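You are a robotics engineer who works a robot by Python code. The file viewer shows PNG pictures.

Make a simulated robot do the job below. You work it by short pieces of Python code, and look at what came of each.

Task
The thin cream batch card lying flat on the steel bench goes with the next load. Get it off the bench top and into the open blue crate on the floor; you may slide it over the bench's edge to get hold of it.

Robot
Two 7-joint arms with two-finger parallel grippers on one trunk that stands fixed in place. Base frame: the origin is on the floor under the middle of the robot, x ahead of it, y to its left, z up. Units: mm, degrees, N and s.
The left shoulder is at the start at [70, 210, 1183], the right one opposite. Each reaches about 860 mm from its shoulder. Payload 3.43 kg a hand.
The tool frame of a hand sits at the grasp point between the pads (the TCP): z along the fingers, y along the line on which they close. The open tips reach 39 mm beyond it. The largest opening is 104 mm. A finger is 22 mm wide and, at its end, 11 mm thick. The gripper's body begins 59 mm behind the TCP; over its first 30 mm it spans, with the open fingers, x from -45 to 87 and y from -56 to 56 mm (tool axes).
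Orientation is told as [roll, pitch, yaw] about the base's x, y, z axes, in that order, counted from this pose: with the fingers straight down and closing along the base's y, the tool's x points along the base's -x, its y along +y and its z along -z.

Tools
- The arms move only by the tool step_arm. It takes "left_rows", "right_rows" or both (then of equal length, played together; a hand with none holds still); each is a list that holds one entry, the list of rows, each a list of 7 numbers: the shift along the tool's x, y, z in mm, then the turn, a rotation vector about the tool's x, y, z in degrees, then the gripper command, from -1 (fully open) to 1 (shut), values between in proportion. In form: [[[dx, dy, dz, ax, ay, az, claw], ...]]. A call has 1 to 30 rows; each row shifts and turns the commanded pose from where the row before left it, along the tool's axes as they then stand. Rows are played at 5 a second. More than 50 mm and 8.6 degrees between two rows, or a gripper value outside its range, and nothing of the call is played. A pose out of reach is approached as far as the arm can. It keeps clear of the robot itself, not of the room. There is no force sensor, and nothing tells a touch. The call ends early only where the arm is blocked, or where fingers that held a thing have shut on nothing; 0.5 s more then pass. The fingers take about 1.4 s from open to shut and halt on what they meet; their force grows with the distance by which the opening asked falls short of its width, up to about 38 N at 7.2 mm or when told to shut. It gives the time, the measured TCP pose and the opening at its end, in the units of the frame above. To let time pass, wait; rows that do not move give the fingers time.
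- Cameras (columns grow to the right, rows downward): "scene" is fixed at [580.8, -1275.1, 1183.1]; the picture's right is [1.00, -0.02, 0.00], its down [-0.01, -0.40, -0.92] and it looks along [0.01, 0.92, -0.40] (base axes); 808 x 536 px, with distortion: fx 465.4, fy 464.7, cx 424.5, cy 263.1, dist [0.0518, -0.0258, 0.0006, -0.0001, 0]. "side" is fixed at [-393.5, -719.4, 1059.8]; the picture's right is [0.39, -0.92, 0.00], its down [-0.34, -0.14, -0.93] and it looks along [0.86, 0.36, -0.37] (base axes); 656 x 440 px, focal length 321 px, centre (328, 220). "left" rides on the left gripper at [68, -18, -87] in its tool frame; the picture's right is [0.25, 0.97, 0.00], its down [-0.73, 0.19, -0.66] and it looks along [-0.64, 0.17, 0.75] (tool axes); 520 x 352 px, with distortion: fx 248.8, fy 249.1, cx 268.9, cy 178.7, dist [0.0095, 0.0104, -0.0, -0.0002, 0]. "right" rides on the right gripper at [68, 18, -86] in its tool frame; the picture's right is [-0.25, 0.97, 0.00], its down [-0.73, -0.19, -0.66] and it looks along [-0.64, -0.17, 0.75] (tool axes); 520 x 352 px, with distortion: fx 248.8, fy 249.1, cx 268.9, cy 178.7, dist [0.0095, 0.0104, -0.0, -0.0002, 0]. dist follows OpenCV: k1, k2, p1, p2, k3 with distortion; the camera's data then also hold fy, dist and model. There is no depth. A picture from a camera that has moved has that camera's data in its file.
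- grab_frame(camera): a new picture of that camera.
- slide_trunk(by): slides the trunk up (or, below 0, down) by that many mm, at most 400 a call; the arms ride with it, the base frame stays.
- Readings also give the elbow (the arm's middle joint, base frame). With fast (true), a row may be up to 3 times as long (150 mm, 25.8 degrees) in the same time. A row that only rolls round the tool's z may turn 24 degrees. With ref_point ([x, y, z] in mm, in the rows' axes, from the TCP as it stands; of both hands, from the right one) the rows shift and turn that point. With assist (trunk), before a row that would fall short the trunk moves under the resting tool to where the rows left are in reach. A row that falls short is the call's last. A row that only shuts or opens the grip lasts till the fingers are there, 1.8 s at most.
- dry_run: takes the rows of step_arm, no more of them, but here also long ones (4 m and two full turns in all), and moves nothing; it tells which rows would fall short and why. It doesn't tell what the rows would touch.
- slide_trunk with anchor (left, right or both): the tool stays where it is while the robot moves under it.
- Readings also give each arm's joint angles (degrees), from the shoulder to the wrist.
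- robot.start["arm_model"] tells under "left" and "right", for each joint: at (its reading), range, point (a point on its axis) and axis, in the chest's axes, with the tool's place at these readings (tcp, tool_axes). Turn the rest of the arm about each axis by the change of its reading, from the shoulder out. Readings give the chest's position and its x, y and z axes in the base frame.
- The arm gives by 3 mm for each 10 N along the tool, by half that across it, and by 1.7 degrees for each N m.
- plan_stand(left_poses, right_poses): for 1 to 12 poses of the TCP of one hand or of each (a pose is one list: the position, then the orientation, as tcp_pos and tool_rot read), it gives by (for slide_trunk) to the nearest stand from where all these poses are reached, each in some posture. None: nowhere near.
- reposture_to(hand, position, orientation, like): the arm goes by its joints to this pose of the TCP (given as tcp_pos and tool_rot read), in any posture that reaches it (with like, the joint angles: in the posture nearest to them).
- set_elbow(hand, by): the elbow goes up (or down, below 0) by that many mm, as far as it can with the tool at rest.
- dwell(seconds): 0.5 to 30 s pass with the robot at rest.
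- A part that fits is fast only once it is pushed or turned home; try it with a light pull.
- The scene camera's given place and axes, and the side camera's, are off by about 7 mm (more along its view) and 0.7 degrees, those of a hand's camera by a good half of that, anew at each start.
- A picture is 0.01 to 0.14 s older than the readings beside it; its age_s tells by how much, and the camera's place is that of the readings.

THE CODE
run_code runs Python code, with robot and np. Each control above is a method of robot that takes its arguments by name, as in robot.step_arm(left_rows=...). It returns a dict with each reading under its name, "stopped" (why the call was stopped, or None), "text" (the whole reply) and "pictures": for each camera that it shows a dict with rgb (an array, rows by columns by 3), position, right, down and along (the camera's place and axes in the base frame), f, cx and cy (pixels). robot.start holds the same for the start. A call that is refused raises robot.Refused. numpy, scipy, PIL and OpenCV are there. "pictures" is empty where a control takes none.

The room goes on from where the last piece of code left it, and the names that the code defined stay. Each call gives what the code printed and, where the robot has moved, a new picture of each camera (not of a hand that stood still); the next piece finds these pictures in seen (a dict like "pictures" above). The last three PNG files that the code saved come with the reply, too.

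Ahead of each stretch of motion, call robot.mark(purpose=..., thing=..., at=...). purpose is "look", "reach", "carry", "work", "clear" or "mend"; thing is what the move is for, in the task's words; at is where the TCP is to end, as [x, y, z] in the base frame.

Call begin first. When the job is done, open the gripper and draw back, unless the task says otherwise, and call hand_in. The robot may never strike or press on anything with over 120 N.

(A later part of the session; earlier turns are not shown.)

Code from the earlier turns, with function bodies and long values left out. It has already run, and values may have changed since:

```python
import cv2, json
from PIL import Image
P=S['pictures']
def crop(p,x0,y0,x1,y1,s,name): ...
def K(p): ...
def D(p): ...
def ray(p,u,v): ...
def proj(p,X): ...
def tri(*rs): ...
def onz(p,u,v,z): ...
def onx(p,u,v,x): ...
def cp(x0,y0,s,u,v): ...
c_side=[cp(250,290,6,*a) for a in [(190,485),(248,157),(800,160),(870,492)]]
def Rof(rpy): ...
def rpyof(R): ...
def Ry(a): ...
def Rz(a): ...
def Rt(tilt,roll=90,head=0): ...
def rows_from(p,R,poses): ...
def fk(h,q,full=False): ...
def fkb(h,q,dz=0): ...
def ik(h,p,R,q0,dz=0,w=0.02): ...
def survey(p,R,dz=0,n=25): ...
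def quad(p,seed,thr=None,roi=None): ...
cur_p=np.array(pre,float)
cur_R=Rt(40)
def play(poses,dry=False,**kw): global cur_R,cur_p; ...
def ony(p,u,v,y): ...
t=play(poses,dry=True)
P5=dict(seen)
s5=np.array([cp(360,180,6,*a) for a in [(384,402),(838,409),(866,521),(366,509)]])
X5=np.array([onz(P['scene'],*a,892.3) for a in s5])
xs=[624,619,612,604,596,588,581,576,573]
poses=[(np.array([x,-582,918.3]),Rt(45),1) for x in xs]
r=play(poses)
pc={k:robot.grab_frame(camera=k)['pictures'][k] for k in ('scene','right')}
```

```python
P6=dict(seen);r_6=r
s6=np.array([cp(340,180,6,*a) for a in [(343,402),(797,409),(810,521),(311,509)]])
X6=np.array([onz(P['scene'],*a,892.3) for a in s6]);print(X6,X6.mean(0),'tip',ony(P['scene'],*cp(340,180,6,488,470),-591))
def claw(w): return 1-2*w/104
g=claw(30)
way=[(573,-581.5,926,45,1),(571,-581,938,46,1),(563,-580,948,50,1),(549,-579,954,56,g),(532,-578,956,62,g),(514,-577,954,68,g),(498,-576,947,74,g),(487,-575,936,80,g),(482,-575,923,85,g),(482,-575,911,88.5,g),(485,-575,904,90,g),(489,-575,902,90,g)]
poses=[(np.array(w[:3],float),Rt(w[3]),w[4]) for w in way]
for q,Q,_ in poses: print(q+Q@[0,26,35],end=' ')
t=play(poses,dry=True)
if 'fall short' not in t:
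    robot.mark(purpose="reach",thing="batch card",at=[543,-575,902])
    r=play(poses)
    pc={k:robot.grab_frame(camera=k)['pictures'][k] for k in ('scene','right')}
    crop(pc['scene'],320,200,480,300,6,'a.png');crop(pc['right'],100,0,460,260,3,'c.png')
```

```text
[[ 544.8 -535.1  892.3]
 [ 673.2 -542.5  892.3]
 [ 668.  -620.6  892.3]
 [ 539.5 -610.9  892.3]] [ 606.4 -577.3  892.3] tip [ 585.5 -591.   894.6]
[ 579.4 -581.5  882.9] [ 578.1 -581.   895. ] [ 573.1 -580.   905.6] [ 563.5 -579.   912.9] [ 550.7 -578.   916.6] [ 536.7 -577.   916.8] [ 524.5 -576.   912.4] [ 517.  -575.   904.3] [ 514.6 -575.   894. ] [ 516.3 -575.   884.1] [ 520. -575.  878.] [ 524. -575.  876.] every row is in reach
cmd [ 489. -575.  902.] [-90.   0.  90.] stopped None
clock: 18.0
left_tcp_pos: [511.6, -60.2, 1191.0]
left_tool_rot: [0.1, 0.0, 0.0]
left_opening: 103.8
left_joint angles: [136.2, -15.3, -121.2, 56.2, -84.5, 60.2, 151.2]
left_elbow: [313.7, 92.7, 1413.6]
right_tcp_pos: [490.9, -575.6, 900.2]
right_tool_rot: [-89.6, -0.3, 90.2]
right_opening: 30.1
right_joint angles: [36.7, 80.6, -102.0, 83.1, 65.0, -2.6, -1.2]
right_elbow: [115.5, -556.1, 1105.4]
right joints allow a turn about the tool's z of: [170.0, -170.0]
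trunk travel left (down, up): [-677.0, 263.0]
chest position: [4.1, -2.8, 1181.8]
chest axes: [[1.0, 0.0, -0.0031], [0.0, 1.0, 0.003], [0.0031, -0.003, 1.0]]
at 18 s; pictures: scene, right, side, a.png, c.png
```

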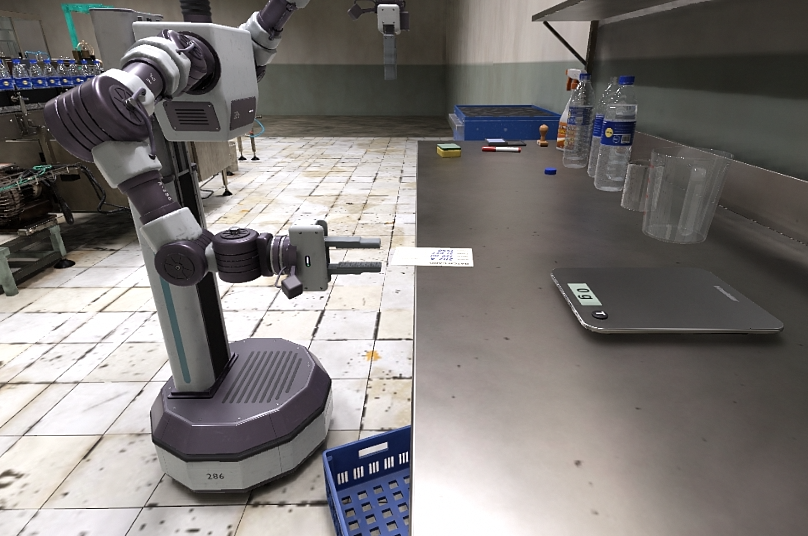

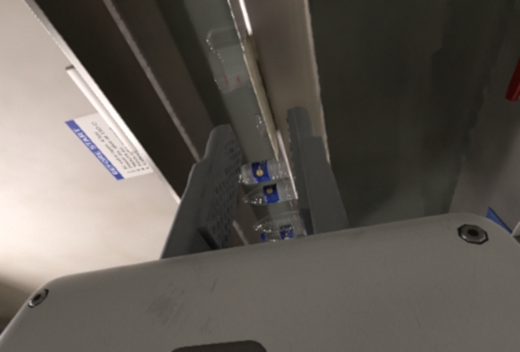

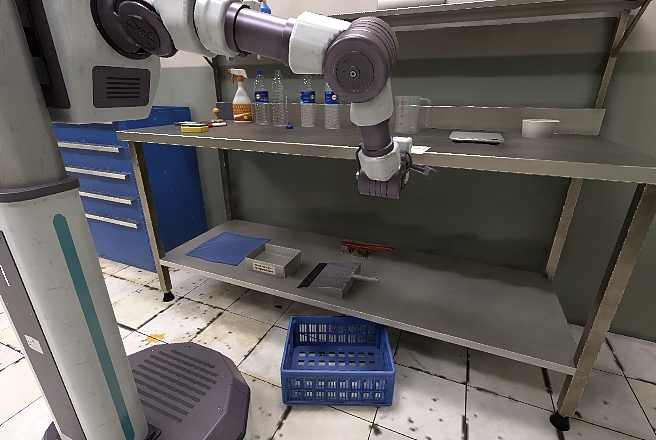

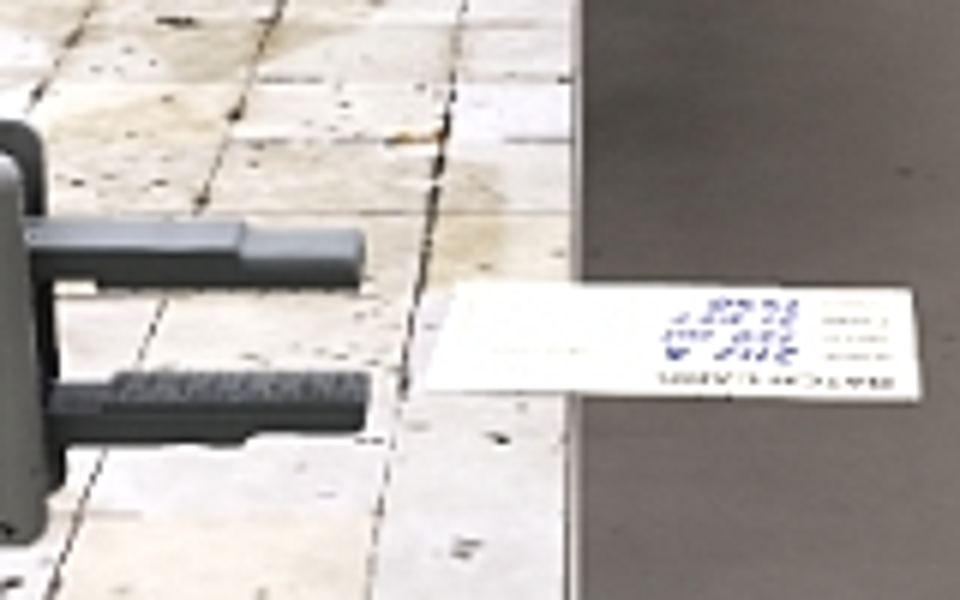

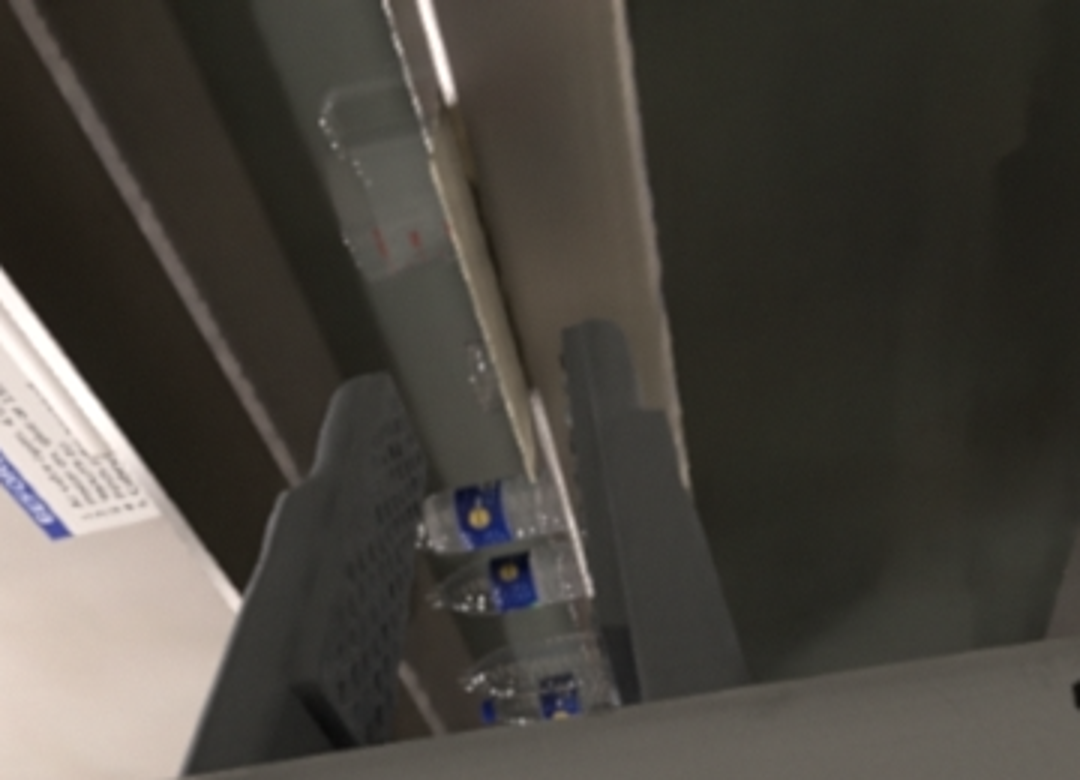

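```python
P7=dict(seen);r_7=r
lo=ony(P['scene'],*cp(320,200,6,367,403),-586);up=ony(P['scene'],*cp(320,200,6,361,290),-586)
print('tips',lo,up)
X7=np.array([onz(P['scene'],*cp(320,200,6,*a),892.3) for a in [(456,282),(911,289),(922,401),(423,389)]]);print(X7)
print('edge',onz(P['scene'],*cp(320,200,6,566,400),892.3))
print('card edge by hand cam',onx(P7['right'],*cp(100,0,3,430,160),531),onx(P7['right'],*cp(100,0,3,530,478),536))
print('tips by hand cam',ony(P7['right'],*cp(100,0,3,388,374),-586),ony(P7['right'],*cp(100,0,3,563,330),-586))
```

```text
tips [ 520.6 -586.   877.4] [ 520.2 -586.   910.2]
[[ 542.8 -535.1  892.3]
 [ 671.5 -542.5  892.3]
 [ 665.9 -620.6  892.3]
 [ 537.4 -610.9  892.3]]
edge [ 574.5 -618.5  892.3]
card edge by hand cam [ 531.  -615.5  903.3] [ 536.  -547.   903.7]
tips by hand cam [ 522.5 -586.   920.7] [ 522.5 -586.   888.6]
at 18 s; pictures: none, as the robot has not moved
```

```python
poses=[(np.array([x,-574,901.5]),Rt(90),g) for x in (496,508,520,530,536,539)]+[(np.array([539,-574,901.5]),Rt(90),1)]
robot.mark(purpose="reach",thing="batch card",at=[539,-574,901.5])
r=play(poses)
pc={k:robot.grab_frame(camera=k)['pictures'][k] for k in ('scene','right')}
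crop(pc['scene'],330,200,490,300,6,'a.png');crop(pc['right'],100,0,460,260,3,'c.png')
```

```text
cmd [ 539.  -574.   901.5] [-90.   0.  90.] stopped None
clock: 20.3
left_tcp_pos: [511.6, -60.2, 1191.1]
left_tool_rot: [0.1, 0.0, 0.0]
left_opening: 103.8
left_joint angles: [136.2, -15.2, -121.1, 56.3, -84.6, 60.1, 151.2]
left_elbow: [313.7, 92.7, 1413.6]
right_tcp_pos: [537.0, -573.3, 900.2]
right_tool_rot: [-90.0, 0.2, 90.1]
right_opening: 0.8
right_joint angles: [40.5, 76.2, -98.5, 77.1, 58.0, -1.9, 0.1]
right_elbow: [136.5, -549.3, 1093.4]
right joints allow a turn about the tool's z of: [170.0, -180.0]
trunk travel left (down, up): [-677.0, 263.0]
chest position: [4.4, -2.8, 1181.8]
chest axes: [[1.0, 0.0, -0.0033], [0.0, 1.0, 0.003], [0.0033, -0.003, 1.0]]
at 20 s; pictures: scene, right, side, a.png, c.png
```

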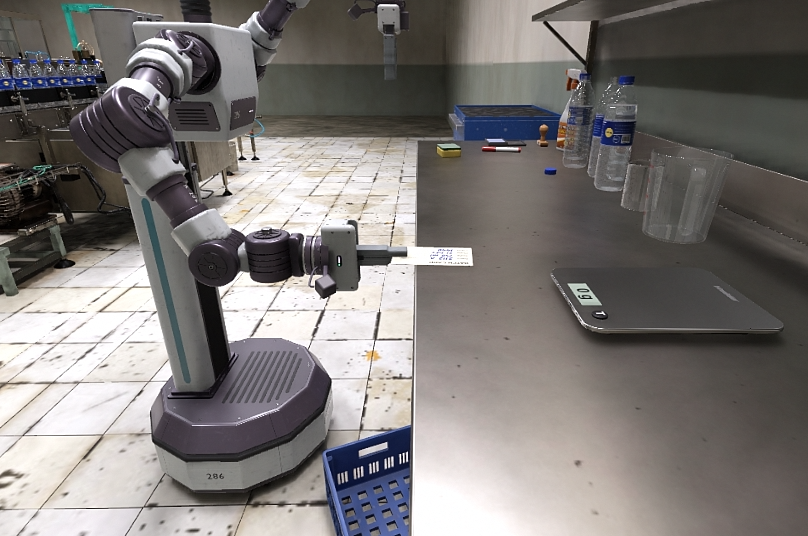

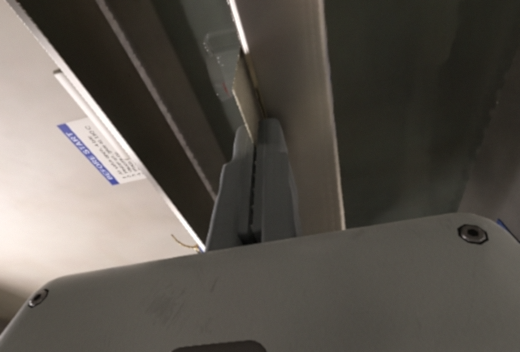

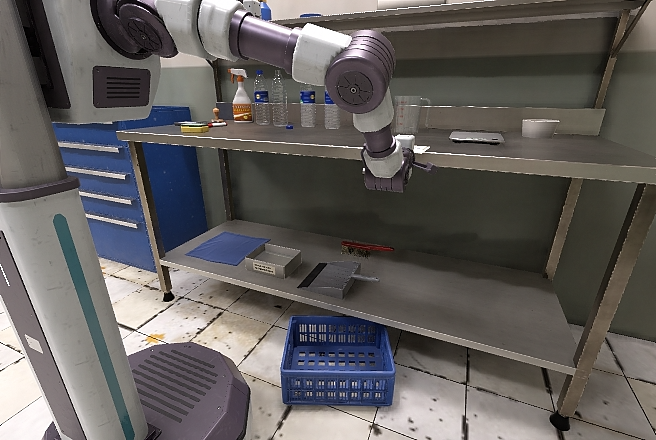

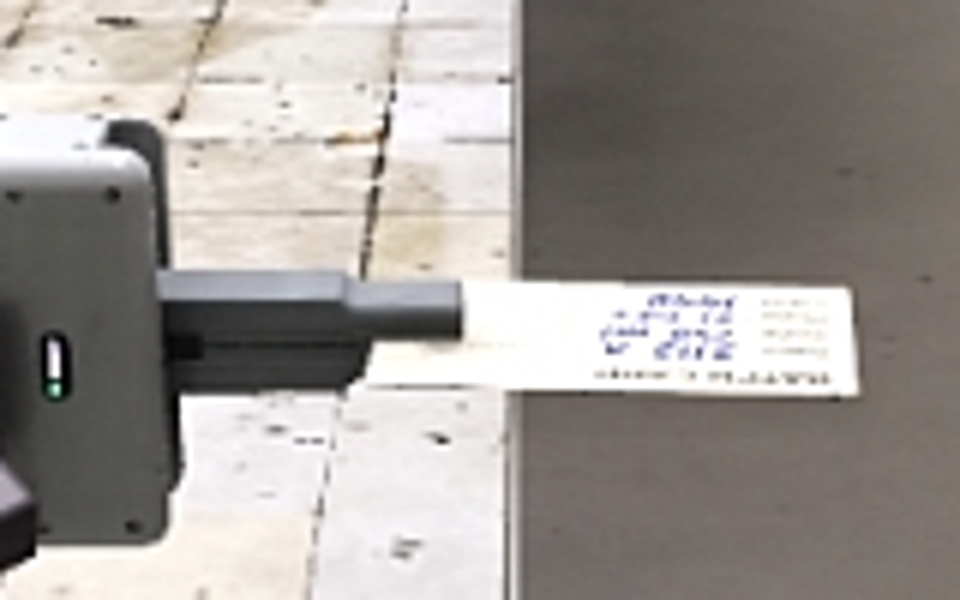

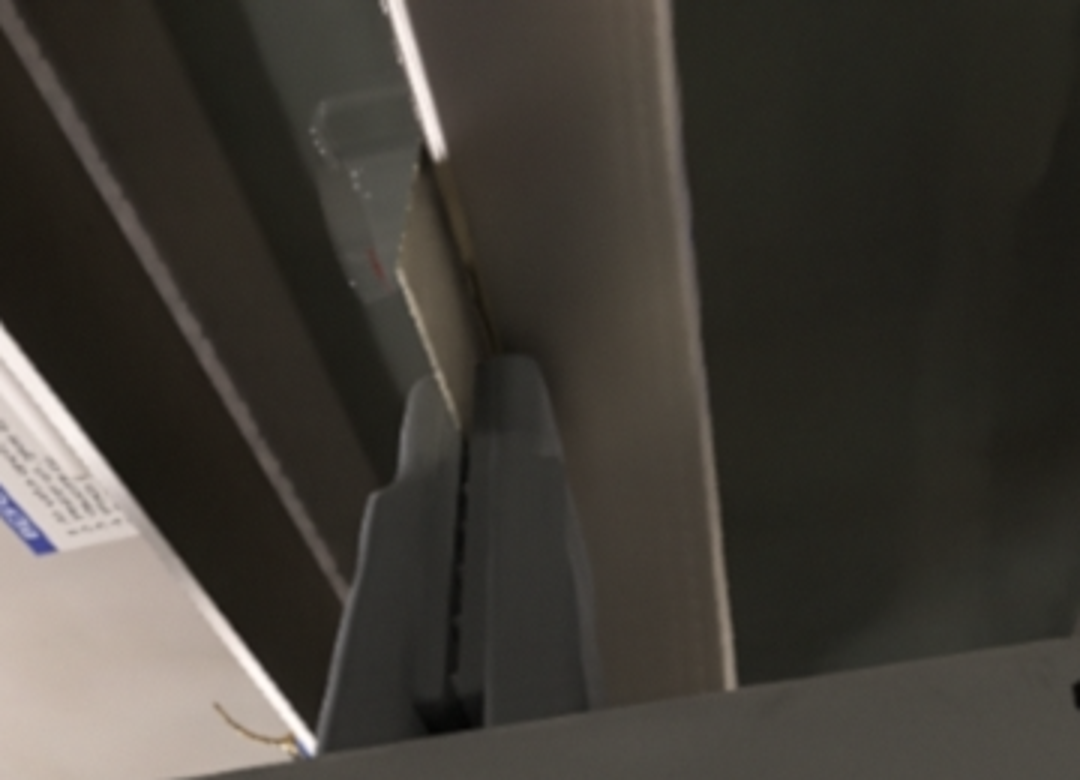

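```python
def plane(p,a,b):
    o,d1=ray(p,*a);_,d2=ray(p,*b);n=np.cross(d1,d2);return o,n/np.linalg.norm(n)
o,n=plane(P['right'],cp(200,0,6,0,565),cp(200,0,6,1080,232))
for a in [cp(250,290,6,160,3),cp(250,290,6,1075,243)]:
    oo,d=ray(P['side'],*a);print('shelf edge',oo+d*((o-oo)@n)/(d@n))
Rf=Rt(40,90,-55)
for dz in (-400,-450,-500,-550):
    q,e=ik('right',np.array([500,-375,115.]),Rf,np.array([40,60,-98,77,20,-10,0.]),dz);print(dz,q,round(e,2),fkb('right',q,dz)[2][3:6].tolist() and fkb('right',q,dz)[2][3:6].ravel())
from scipy.interpolate import PchipInterpolator
kn=np.array([[0,539,-574,901.5,90,0],[1,535,-574,906,90,0],[3,497,-574,912,90,0],[6,422,-566,910,88,-3],[8,405,-548,885,80,-11],[11,420,-505,800,66,-25],[14,458,-440,705,52,-41],[17,490,-390,640,42,-53],[19,497,-378,622,40,-55]])
f=PchipInterpolator(kn[:,0],kn[:,1:])
carry=[(f(i)[:3],Rt(f(i)[3],90,f(i)[4]),1) for i in range(1,20)]
for q,Q,_ in carry: print(q,q+Q@[-32,0,127],q+Q@[48,0,123])
lrows=[[float(d),0,0,0,0,0,-1] for d in np.diff(60*(1-np.cos(np.linspace(0,np.pi,20)))/2)]
print(robot.dry_run(right_rows=[rows_from(cur_p,cur_R,carry)],left_rows=[lrows])['text'])
print(max(np.linalg.norm(x[:3]) for x in rows_from(cur_p,cur_R,carry)),max(np.linalg.norm(x[3:6]) for x in rows_from(cur_p,cur_R,carry)))
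```

```text
shelf edge [567.4 -84.3 293.8]
shelf edge [ 594.9 -696.4  267.6]
-400 [ 26.1  24.1 -66.4  44.5   4.3 -51.6  20.6] 0.01 [ 229.6 -329.2  486.6  372.7 -290.2  317.2  426.4 -270.   267.7]
-450 [ 23.7  31.9 -61.7  63.7   3.1 -62.8  17.5] 0.02 [ 211.1 -374.4  449.2  370.  -301.4  307.3  426.4 -270.   267.7]
-500 [ 20.5  36.1 -54.3  77.3   3.6 -71.3  11.3] 0.02 [ 193.1 -398.7  406.2  366.  -306.4  295.4  426.4 -270.   267.7]
-550 [ 16.7  37.5 -46.   88.2   9.1 -78.8  -0.4] 0.03 [ 175.7 -408.5  356.   359.9 -304.6  278.6  426.4 -270.   267.7]
[ 535. -574.  906.] [ 662. -542.  906.] [ 658. -622.  906.]
[ 519.8 -574.   909.9] [ 646.8 -542.   909.9] [ 642.8 -622.   909.9]
[ 497. -574.  912.] [ 624. -542.  912.] [ 620. -622.  912.]
[ 470.8 -572.9  911.8] [ 598.  -541.8  911.2] [ 593.4 -621.7  911.2]
[ 442.1 -570.   911.1] [ 569.9 -541.3  909. ] [ 563.8 -621.1  909.1]
[ 422. -566.  910.] [ 550.4 -540.7  905.6] [ 542.2 -620.4  905.7]
[ 410.4 -558.7  901.4] [ 539.7 -540.8  889.8] [ 526.9 -619.9  890.2]
[ 405. -548.  885.] [ 533.9 -540.5  862.9] [ 514.7 -618.2  863.6]
[ 407.3 -535.8  862.1] [ 534.3 -537.7  830.3] [ 509.3 -613.8  831.3]
[ 412.9 -521.4  831.6] [ 536.5 -532.6  789.7] [ 505.5 -606.4  791. ]
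[ 420. -505.  800.] [ 538.7 -525.   748.3] [ 501.6 -596.   750. ]
[ 430.5 -484.7  767.8] [ 542.6 -513.3  706.5] [ 499.2 -580.5  708.5]
[ 444.6 -461.4  734.4] [ 549.  -497.5  664. ] [ 499.3 -560.3  666.2]
[ 458. -440.  705.] [ 554.5 -481.5  626.8] [ 499.7 -539.8  629.3]
[ 470.3 -420.6  679.5] [ 559.1 -465.9  594.5] [ 499.6 -519.6  597.2]
[ 482.  -402.6  656.6] [ 563.4 -450.4  565.9] [ 500.2 -499.4  568.7]
[ 490. -390.  640.] [ 566.7 -438.6  545.6] [ 501.2 -484.6  548.6]
[ 494.6 -382.3  628.9] [ 568.8 -430.9  532.5] [ 502.3 -475.4  535.6]
[ 497. -378.  622.] [ 570.  -426.5  524.7] [ 503.  -470.3  527.8]
every row is in reach
43.07455926923174 7.3862843566929515
at 20 s; pictures: scene, side
```

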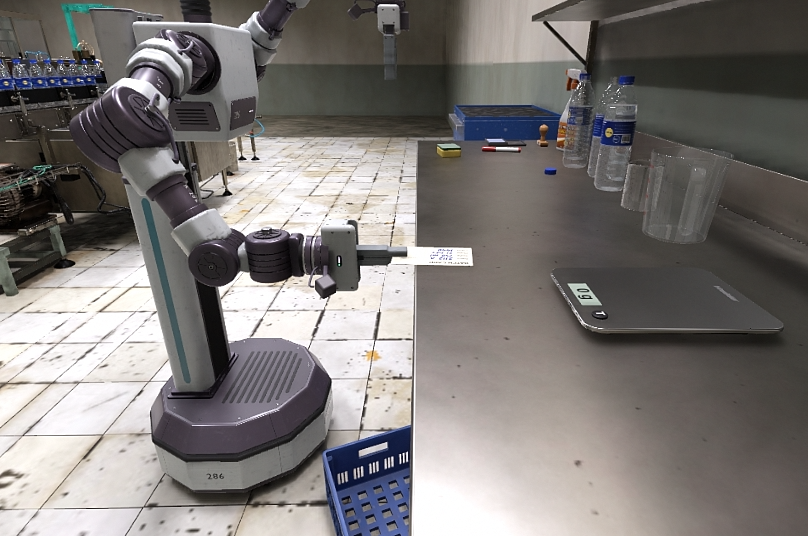

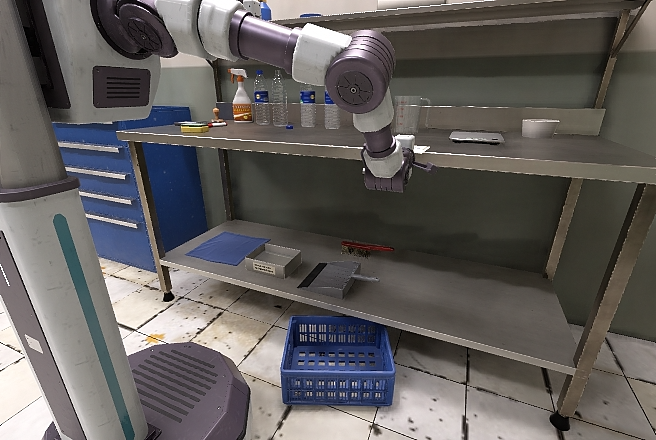

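```python
kn=np.array([[0,539,-574,901.5,90,0],[1,535,-574,906,90,0],[3,497,-574,912,90,0],[6,422,-566,910,88,-3],[8,405,-545,890,80,-12],[11,420,-495,830,65,-28],[14,450,-437,773,50,-44],[17,474,-394,734,40,-55.5],[18,478,-387,727,38,-58]])
f=PchipInterpolator(kn[:,0],kn[:,1:])
carry=[(f(i)[:3],Rt(f(i)[3],90,f(i)[4]),1) for i in range(1,19)]
lrows=[[float(d),0,0,0,0,0,-1] for d in np.diff(60*(1-np.cos(np.linspace(0,np.pi,19)))/2)]
rows=rows_from(cur_p,cur_R,carry)
print(max(np.linalg.norm(x[:3]) for x in rows),max(np.linalg.norm(x[3:6]) for x in rows))
t=robot.dry_run(right_rows=[rows],left_rows=[lrows])['text'];print(t)
if 'fall short' not in t:
    robot.mark(purpose="carry",thing="batch card",at=[478,-387,727])
    r=play(carry,left_rows=[lrows])
```

```text
30.32877358166818 7.602709566023272
every row is in reach
cmd [ 478. -387.  727.] [-38.   0.  32.] stopped None
clock: 25.3
left_tcp_pos: [449.6, -56.0, 1190.4]
left_tool_rot: [0.1, 0.0, 0.0]
left_opening: 103.8
left_joint angles: [139.1, -5.2, -107.0, 80.2, -78.3, 51.6, 173.3]
left_elbow: [306.8, 148.1, 1442.1]
right_tcp_pos: [476.6, -386.7, 727.9]
right_tool_rot: [-37.9, 0.0, 32.1]
right_opening: 0.8
right_joint angles: [10.0, 39.1, -32.2, 103.3, 8.5, -90.5, -7.4]
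right_elbow: [144.1, -423.4, 908.0]
left joints allow a turn about the tool's z of: [360.0, 0.0]
right joints allow a turn about the tool's z of: [230.0, -230.0]
trunk travel left (down, up): [-677.0, 263.0]
chest position: [4.8, -2.2, 1183.1]
chest axes: [[1.0, 0.0001, -0.0031], [0.0, 1.0, 0.0016], [0.0031, -0.0016, 1.0]]
at 25 s; pictures: scene, right, left, side
```

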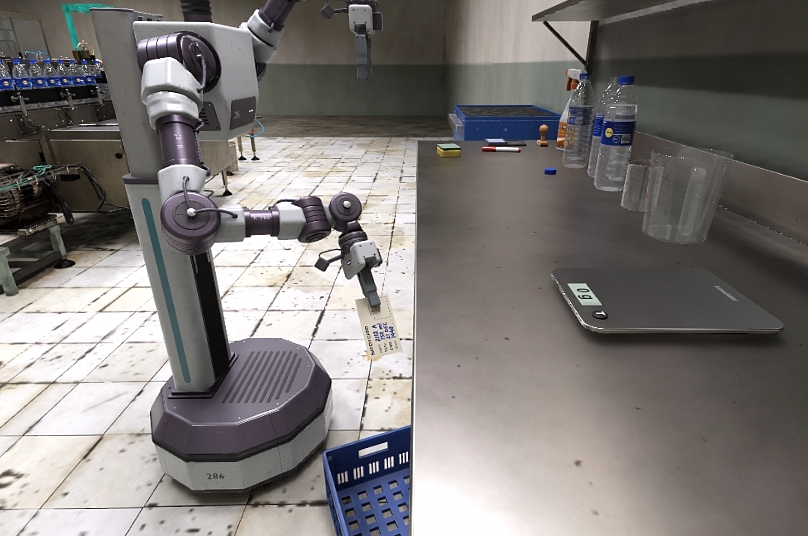

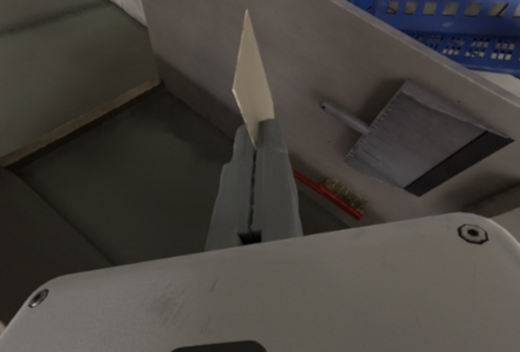

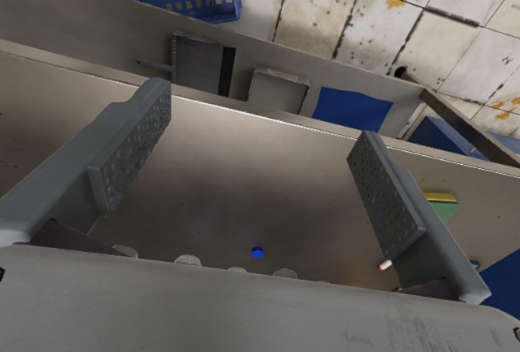

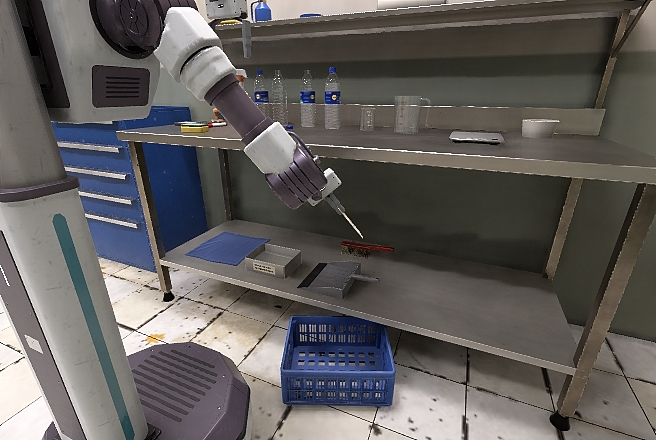

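```python
P8=dict(seen);r_8=r
# dustpan's front corner lies on the shelf: gives the shelf height
dp=tri(ray(P8['right'],512,140),ray(P['right'],*cp(200,0,6,1031,371)),ray(P['side'],297,287));print(dp)
zs=dp[0][2]
e=[onz(P['right'],*cp(200,0,6,*a),zs) for a in [(0,565),(1080,232)]]+[onz(P8['right'],*a,zs) for a in [(350,2),(518,95)]];print(e)
cx=ony(P8['scene'],403,351,-438);print('card corner',cx)
if min(a[0] for a in e)-cx[0]>12:
    robot.mark(purpose="carry",thing="batch card",at=[478,-387,327])
    r=robot.slide_trunk(by=-400);print(r['text'])
    cur_p=cur_p+[0,0,-400]
```

```text
(array([ 639.4, -147.4,  279.8]), [5.2, 1.7, 3.8])
[array([ 593. , -757.9,  279.8]), array([ 572.9, -122.5,  279.8]), array([ 584.4, -516.3,  279.8]), array([ 582. , -208.1,  279.8])]
card corner [ 547.9 -438.   614.5]
clock: 30.9
left_tcp_pos: [449.3, -56.6, 791.4]
left_tool_rot: [0.1, 0.0, 0.0]
left_opening: 103.8
left_joint angles: [138.7, -5.4, -106.6, 79.5, -79.2, 51.4, 172.6]
left_elbow: [306.4, 147.2, 1038.9]
right_tcp_pos: [476.6, -385.7, 328.3]
right_tool_rot: [-37.9, 0.0, 32.1]
right_opening: 0.8
right_joint angles: [9.9, 38.7, -30.8, 103.1, 4.5, -90.4, -4.7]
right_elbow: [146.5, -420.3, 504.5]
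trunk travel left (down, up): [-277.0, 663.0]
chest position: [1.9, -1.4, 783.4]
chest axes: [[1.0, 0.0, -0.0032], [0.0, 1.0, 0.0018], [0.0032, -0.0018, 1.0]]
at 31 s; pictures: scene, right, left, side
```

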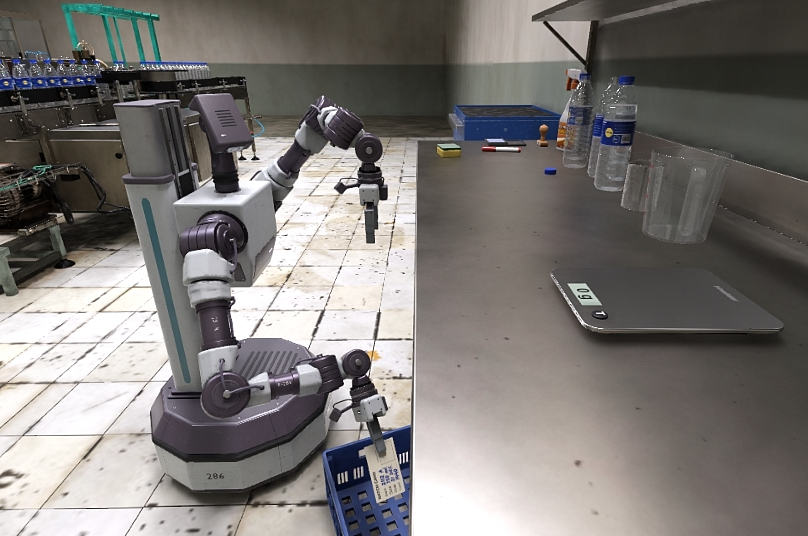

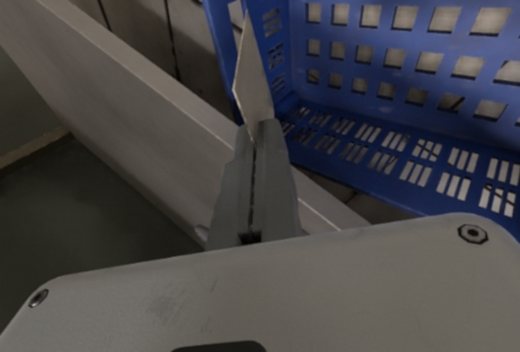

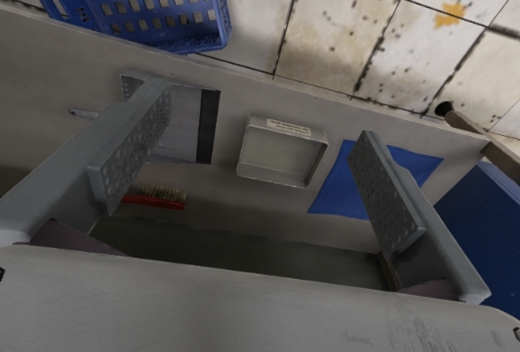

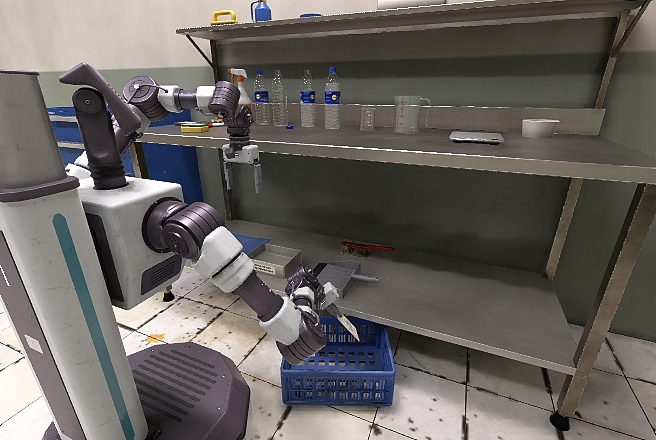

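```python
P9=dict(seen);r_9=r
print('B',tri(ray(P['side'],*c_side[1]),ray(P['right'],*cp(200,0,6,965,195)),ray(P9['left'],226,48)))
cc=np.array([511,-381]);u=np.array([np.cos(np.radians(21.7)),np.sin(np.radians(21.7))]);v=np.array([u[1],-u[0]])
def uv(X): return np.array([(X[:2]-cc)@u,(X[:2]-cc)@v,X[2]])
print('floor holes',[uv(onz(P9['right'],*a,10)) for a in [(314,77),(314,13),(489,110),(491,21)]])
goal=np.array([507,-378,122.]);Rf=Rt(35,90,-60)
for nme,a in dict(cam1=[100,35,-85],cam2=[100,35,-120],body1=[25,58,-59],body2=[25,58,-108],body3=[-45,58,-108],body4=[-45,-58,-108],tipA=[-32,0,127],tipB=[48,0,123]).items(): print(nme,uv(goal+Rf@a),goal+Rf@a)
q,e=ik('right',goal,Rf,np.array(r['right_joint angles']),-400);pts=fkb('right',q,-400)[2];print(q,e,[uv(a) for a in pts[3:]])
ss=(1-np.cos(np.linspace(0,np.pi,12)))[1:]/2
down=[(cur_p+(goal-cur_p)*np.array([s,s,s]),Rt(38-3*s,90,-58-2*s),1) for s in ss]
t=play(down,dry=True)
im=np.asarray(P9['side']['rgb']).astype(np.uint8).copy()
ims=[]
for k,box in (('side',(250,250,430,430)),('scene',(280,356,460,536))):
    im=cv2.resize(np.asarray(P9[k]['rgb']).astype(np.uint8)[box[1]:box[3],box[0]:box[2]],None,fx=4,fy=4,interpolation=cv2.INTER_CUBIC)
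    rim=[[*(cc+a*142*u+b*197*v),175] for a,b in [(-1,-1),(1,-1),(1,1),(-1,1)]]
    cv2.polylines(im,[((proj(P9[k],rim)-box[:2]+.5)*4).astype(np.int32)],True,(255,255,0),1);ims.append(im)
Image.fromarray(np.hstack(ims)).save('a.png')
```

```text
B (array([ 570.6, -145.2,  174.1]), [4.3, 8.5, 7.0])
floor holes [array([ 94.5, 148.1,  10. ]), array([ -1.1, 150.8,  10. ]), array([  90.6, -100.1,   10. ]), array([ -3.7, -59.1,  10. ])]
cam1 [-112.7  -66.4  171.6] [ 381.7 -360.9  171.6]
cam2 [-115.6  -86.3  200.2] [ 371.6 -343.6  200.2]
body1 [-39.1 -81.2 137.1] [ 444.7 -320.   137.1]
body2 [ -43.1 -109.   177.2] [ 430.6 -295.7  177.2]
body3 [  26.1 -119.1  177.2] [ 491.2 -260.7  177.2]
body4 [ 39.8 -25.  243.7] [ 538.8 -343.   243.7]
tipA [39.6 63.2 18. ] [ 571.1 -425.1   18. ]
tipB [-39.9  72.5  21.2] [ 500.7 -463.1   21.2]
[ 22.1  19.8 -43.4  43.9   9.1 -52.2   0.3] 0.024350979934866162 [array([-244.8, -173.5,  474.5]), array([ -82.2, -135. ,  323.5]), array([ -19.2, -117.5,  285.3]), array([-14.6, -86.3, 240.3])]
every row is in reach
at 31 s; pictures: scene, side, a.png
```

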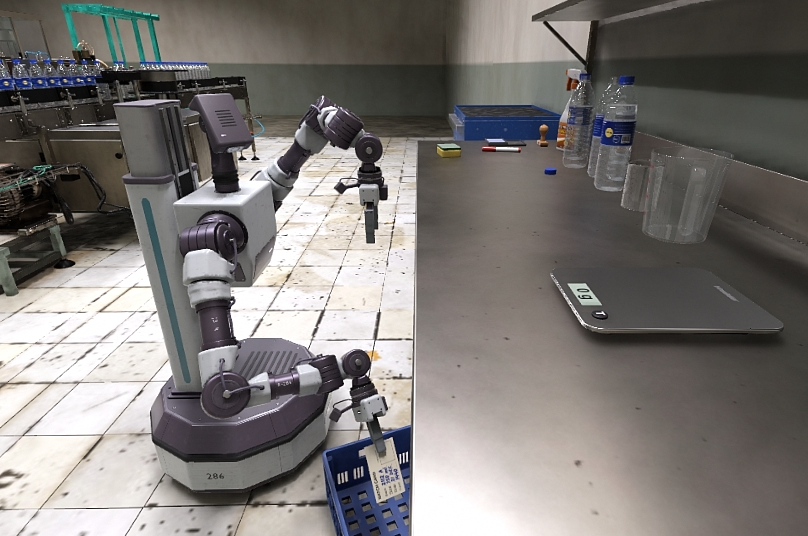

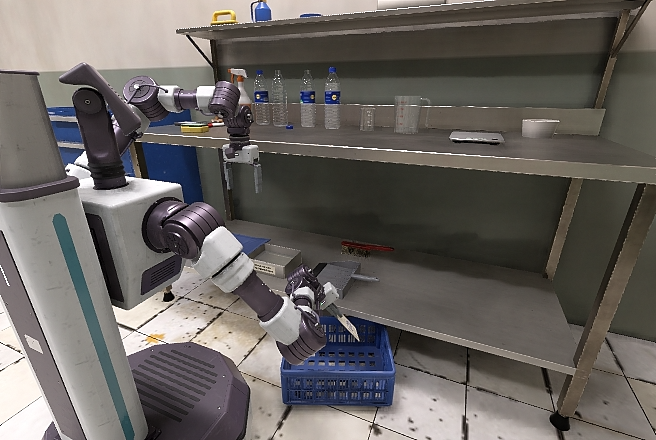

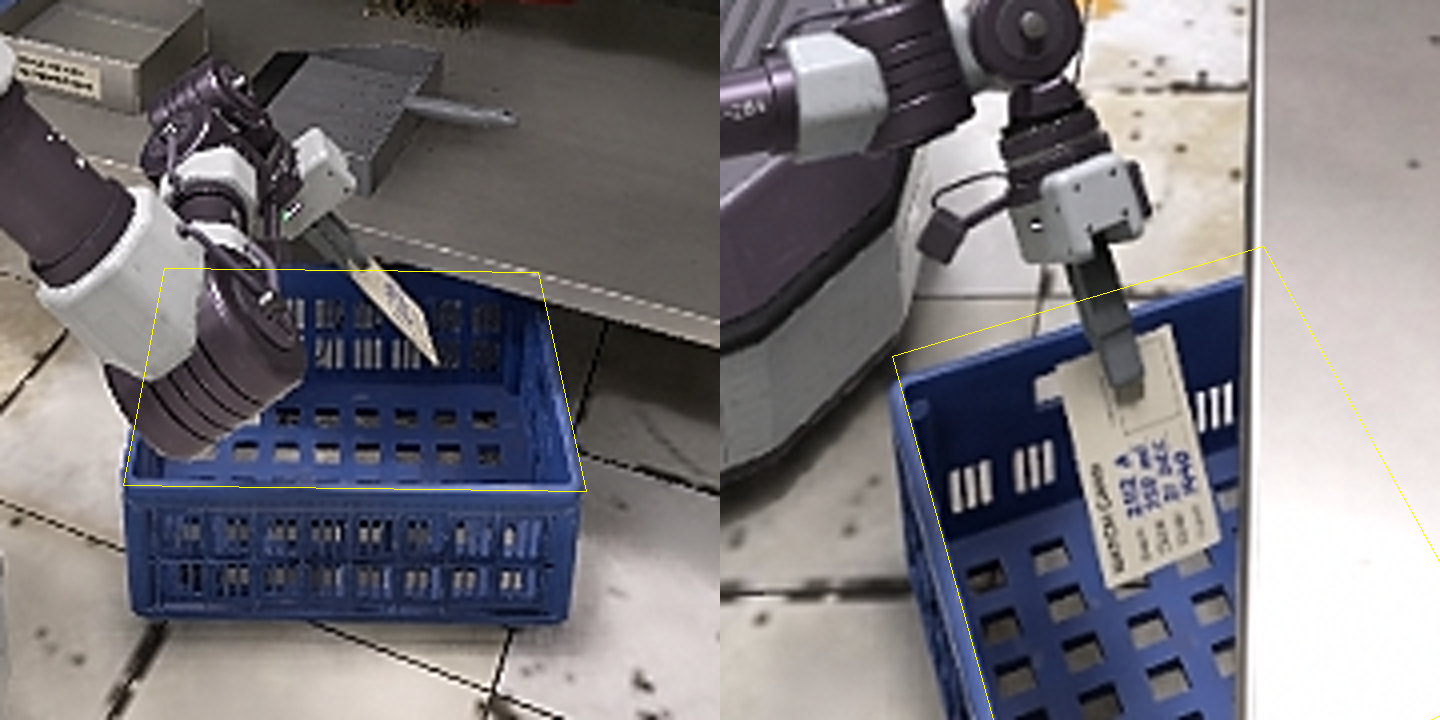

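```python
goal=np.array([514,-376,121.])
ss=(1-np.cos(np.linspace(0,np.pi,13)))[1:]/2
down=[(cur_p+(goal-cur_p)*s,Rt(38-3*s,90,-58-2*s),1) for s in ss]
t=play(down,dry=True)
if 'fall short' not in t:
    robot.mark(purpose="carry",thing="batch card",at=goal.tolist())
    r=play(down)
    pc={k:robot.grab_frame(camera=k)['pictures'][k] for k in ('side','right')}
    crop(pc['side'],250,270,430,430,5,'a.png');crop(pc['right'],100,0,460,260,3,'c.png')
```

```text
every row is in reach
cmd [ 514. -376.  121.] [-35.   0.  30.] stopped None
clock: 34.3
left_tcp_pos: [449.5, -56.5, 791.0]
left_tool_rot: [0.1, 0.0, 0.0]
left_opening: 103.8
left_joint angles: [138.7, -5.4, -106.6, 79.6, -79.2, 51.4, 172.6]
left_elbow: [306.4, 147.2, 1038.9]
right_tcp_pos: [513.0, -375.3, 120.2]
right_tool_rot: [-34.9, -0.3, 30.3]
right_opening: 0.8
right_joint angles: [23.2, 20.1, -45.3, 43.4, 7.4, -52.0, 3.0]
right_elbow: [223.8, -311.6, 479.2]
right joints allow a turn about the tool's z of: [350.0, -280.0]
trunk travel left (down, up): [-277.0, 663.0]
chest position: [2.2, -1.1, 783.3]
chest axes: [[1.0, 0.0, -0.0035], [0.0, 1.0, 0.0014], [0.0035, -0.0014, 1.0]]
at 34 s; pictures: scene, right, side, a.png, c.png
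```

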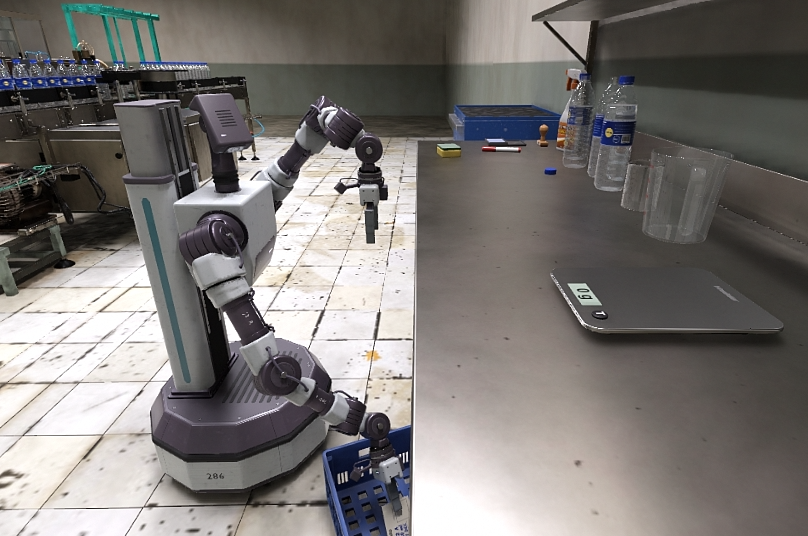

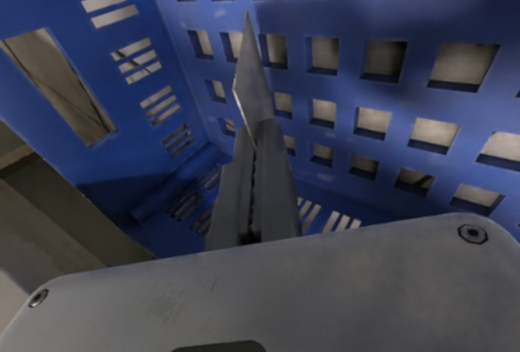

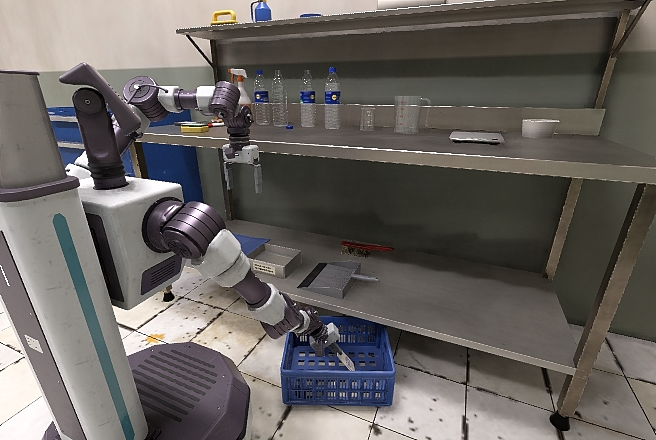

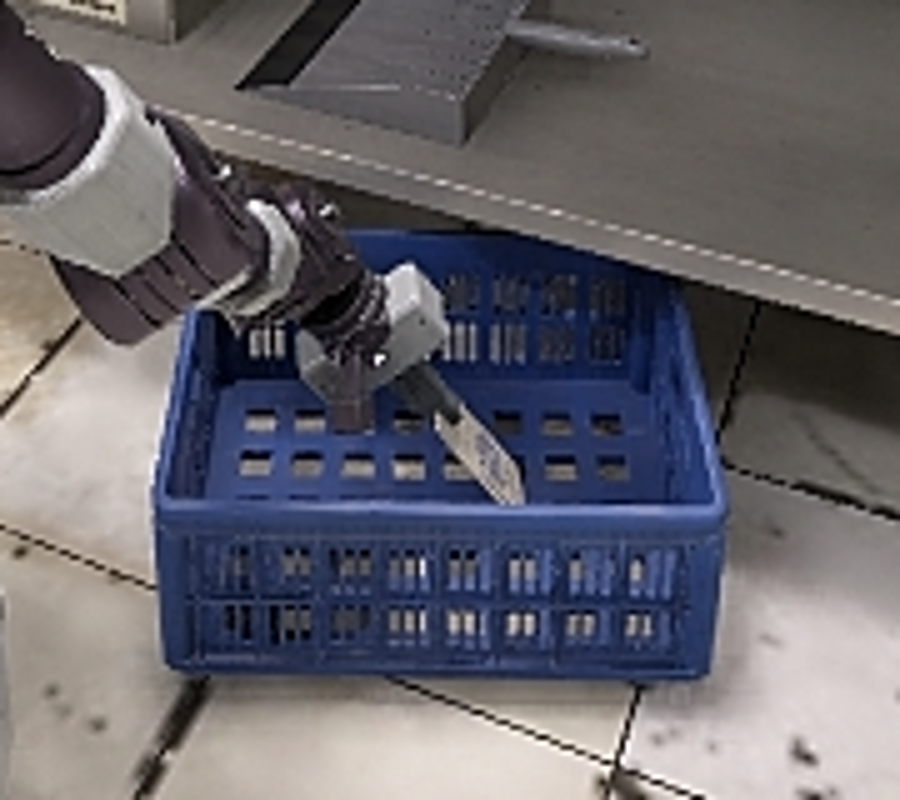

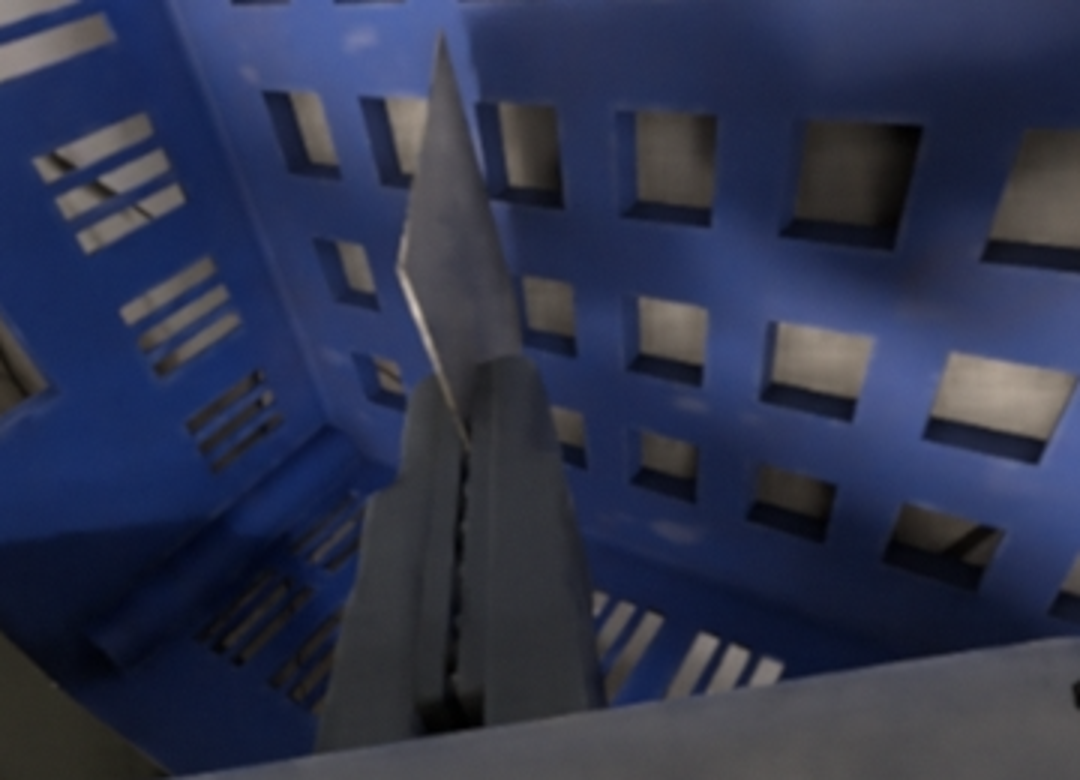

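```python
Q=cur_R
up=[(cur_p.copy(),Q,claw(50))]+[(np.array(a,float),Q,-1) for a in [(513,-373,125),(509,-367,137),(504,-360,157),(498,-355,185),(492,-352,218),(486,-350,251),(482,-350,279),(479,-350,298),(478,-350,305)]]
t=play(up,dry=True)
if 'fall short' not in t:
    robot.mark(purpose="clear",thing="batch card",at=[478,-350,305])
    r=play(up)
    pc={k:robot.grab_frame(camera=k)['pictures'][k] for k in ('side','right','scene')}
    crop(pc['side'],250,290,430,430,6,'a.png');crop(pc['scene'],300,410,440,536,6,'b.png');crop(pc['right'],0,0,520,352,2,'c.png')
```

```text
every row is in reach
cmd [ 478. -350.  305.] [-35.   0.  30.] stopped None
clock: 37.4
left_tcp_pos: [449.5, -56.5, 790.9]
left_tool_rot: [0.1, 0.0, 0.0]
left_opening: 103.8
left_joint angles: [138.7, -5.4, -106.6, 79.6, -79.2, 51.4, 172.6]
left_elbow: [306.4, 147.2, 1038.9]
right_tcp_pos: [477.0, -350.7, 306.2]
right_tool_rot: [-35.0, 0.0, 30.0]
right_opening: 103.9
right_joint angles: [12.2, 34.8, -35.4, 99.8, 7.4, -91.9, -3.3]
right_elbow: [158.2, -395.5, 492.7]
right joints allow a turn about the tool's z of: [230.0, -230.0]
trunk travel left (down, up): [-277.0, 663.0]
chest position: [1.9, -1.2, 783.3]
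chest axes: [[1.0, 0.0, -0.0032], [0.0, 1.0, 0.0016], [0.0032, -0.0016, 1.0]]
at 37 s; pictures: scene, right, side, a.png, b.png, c.png
```

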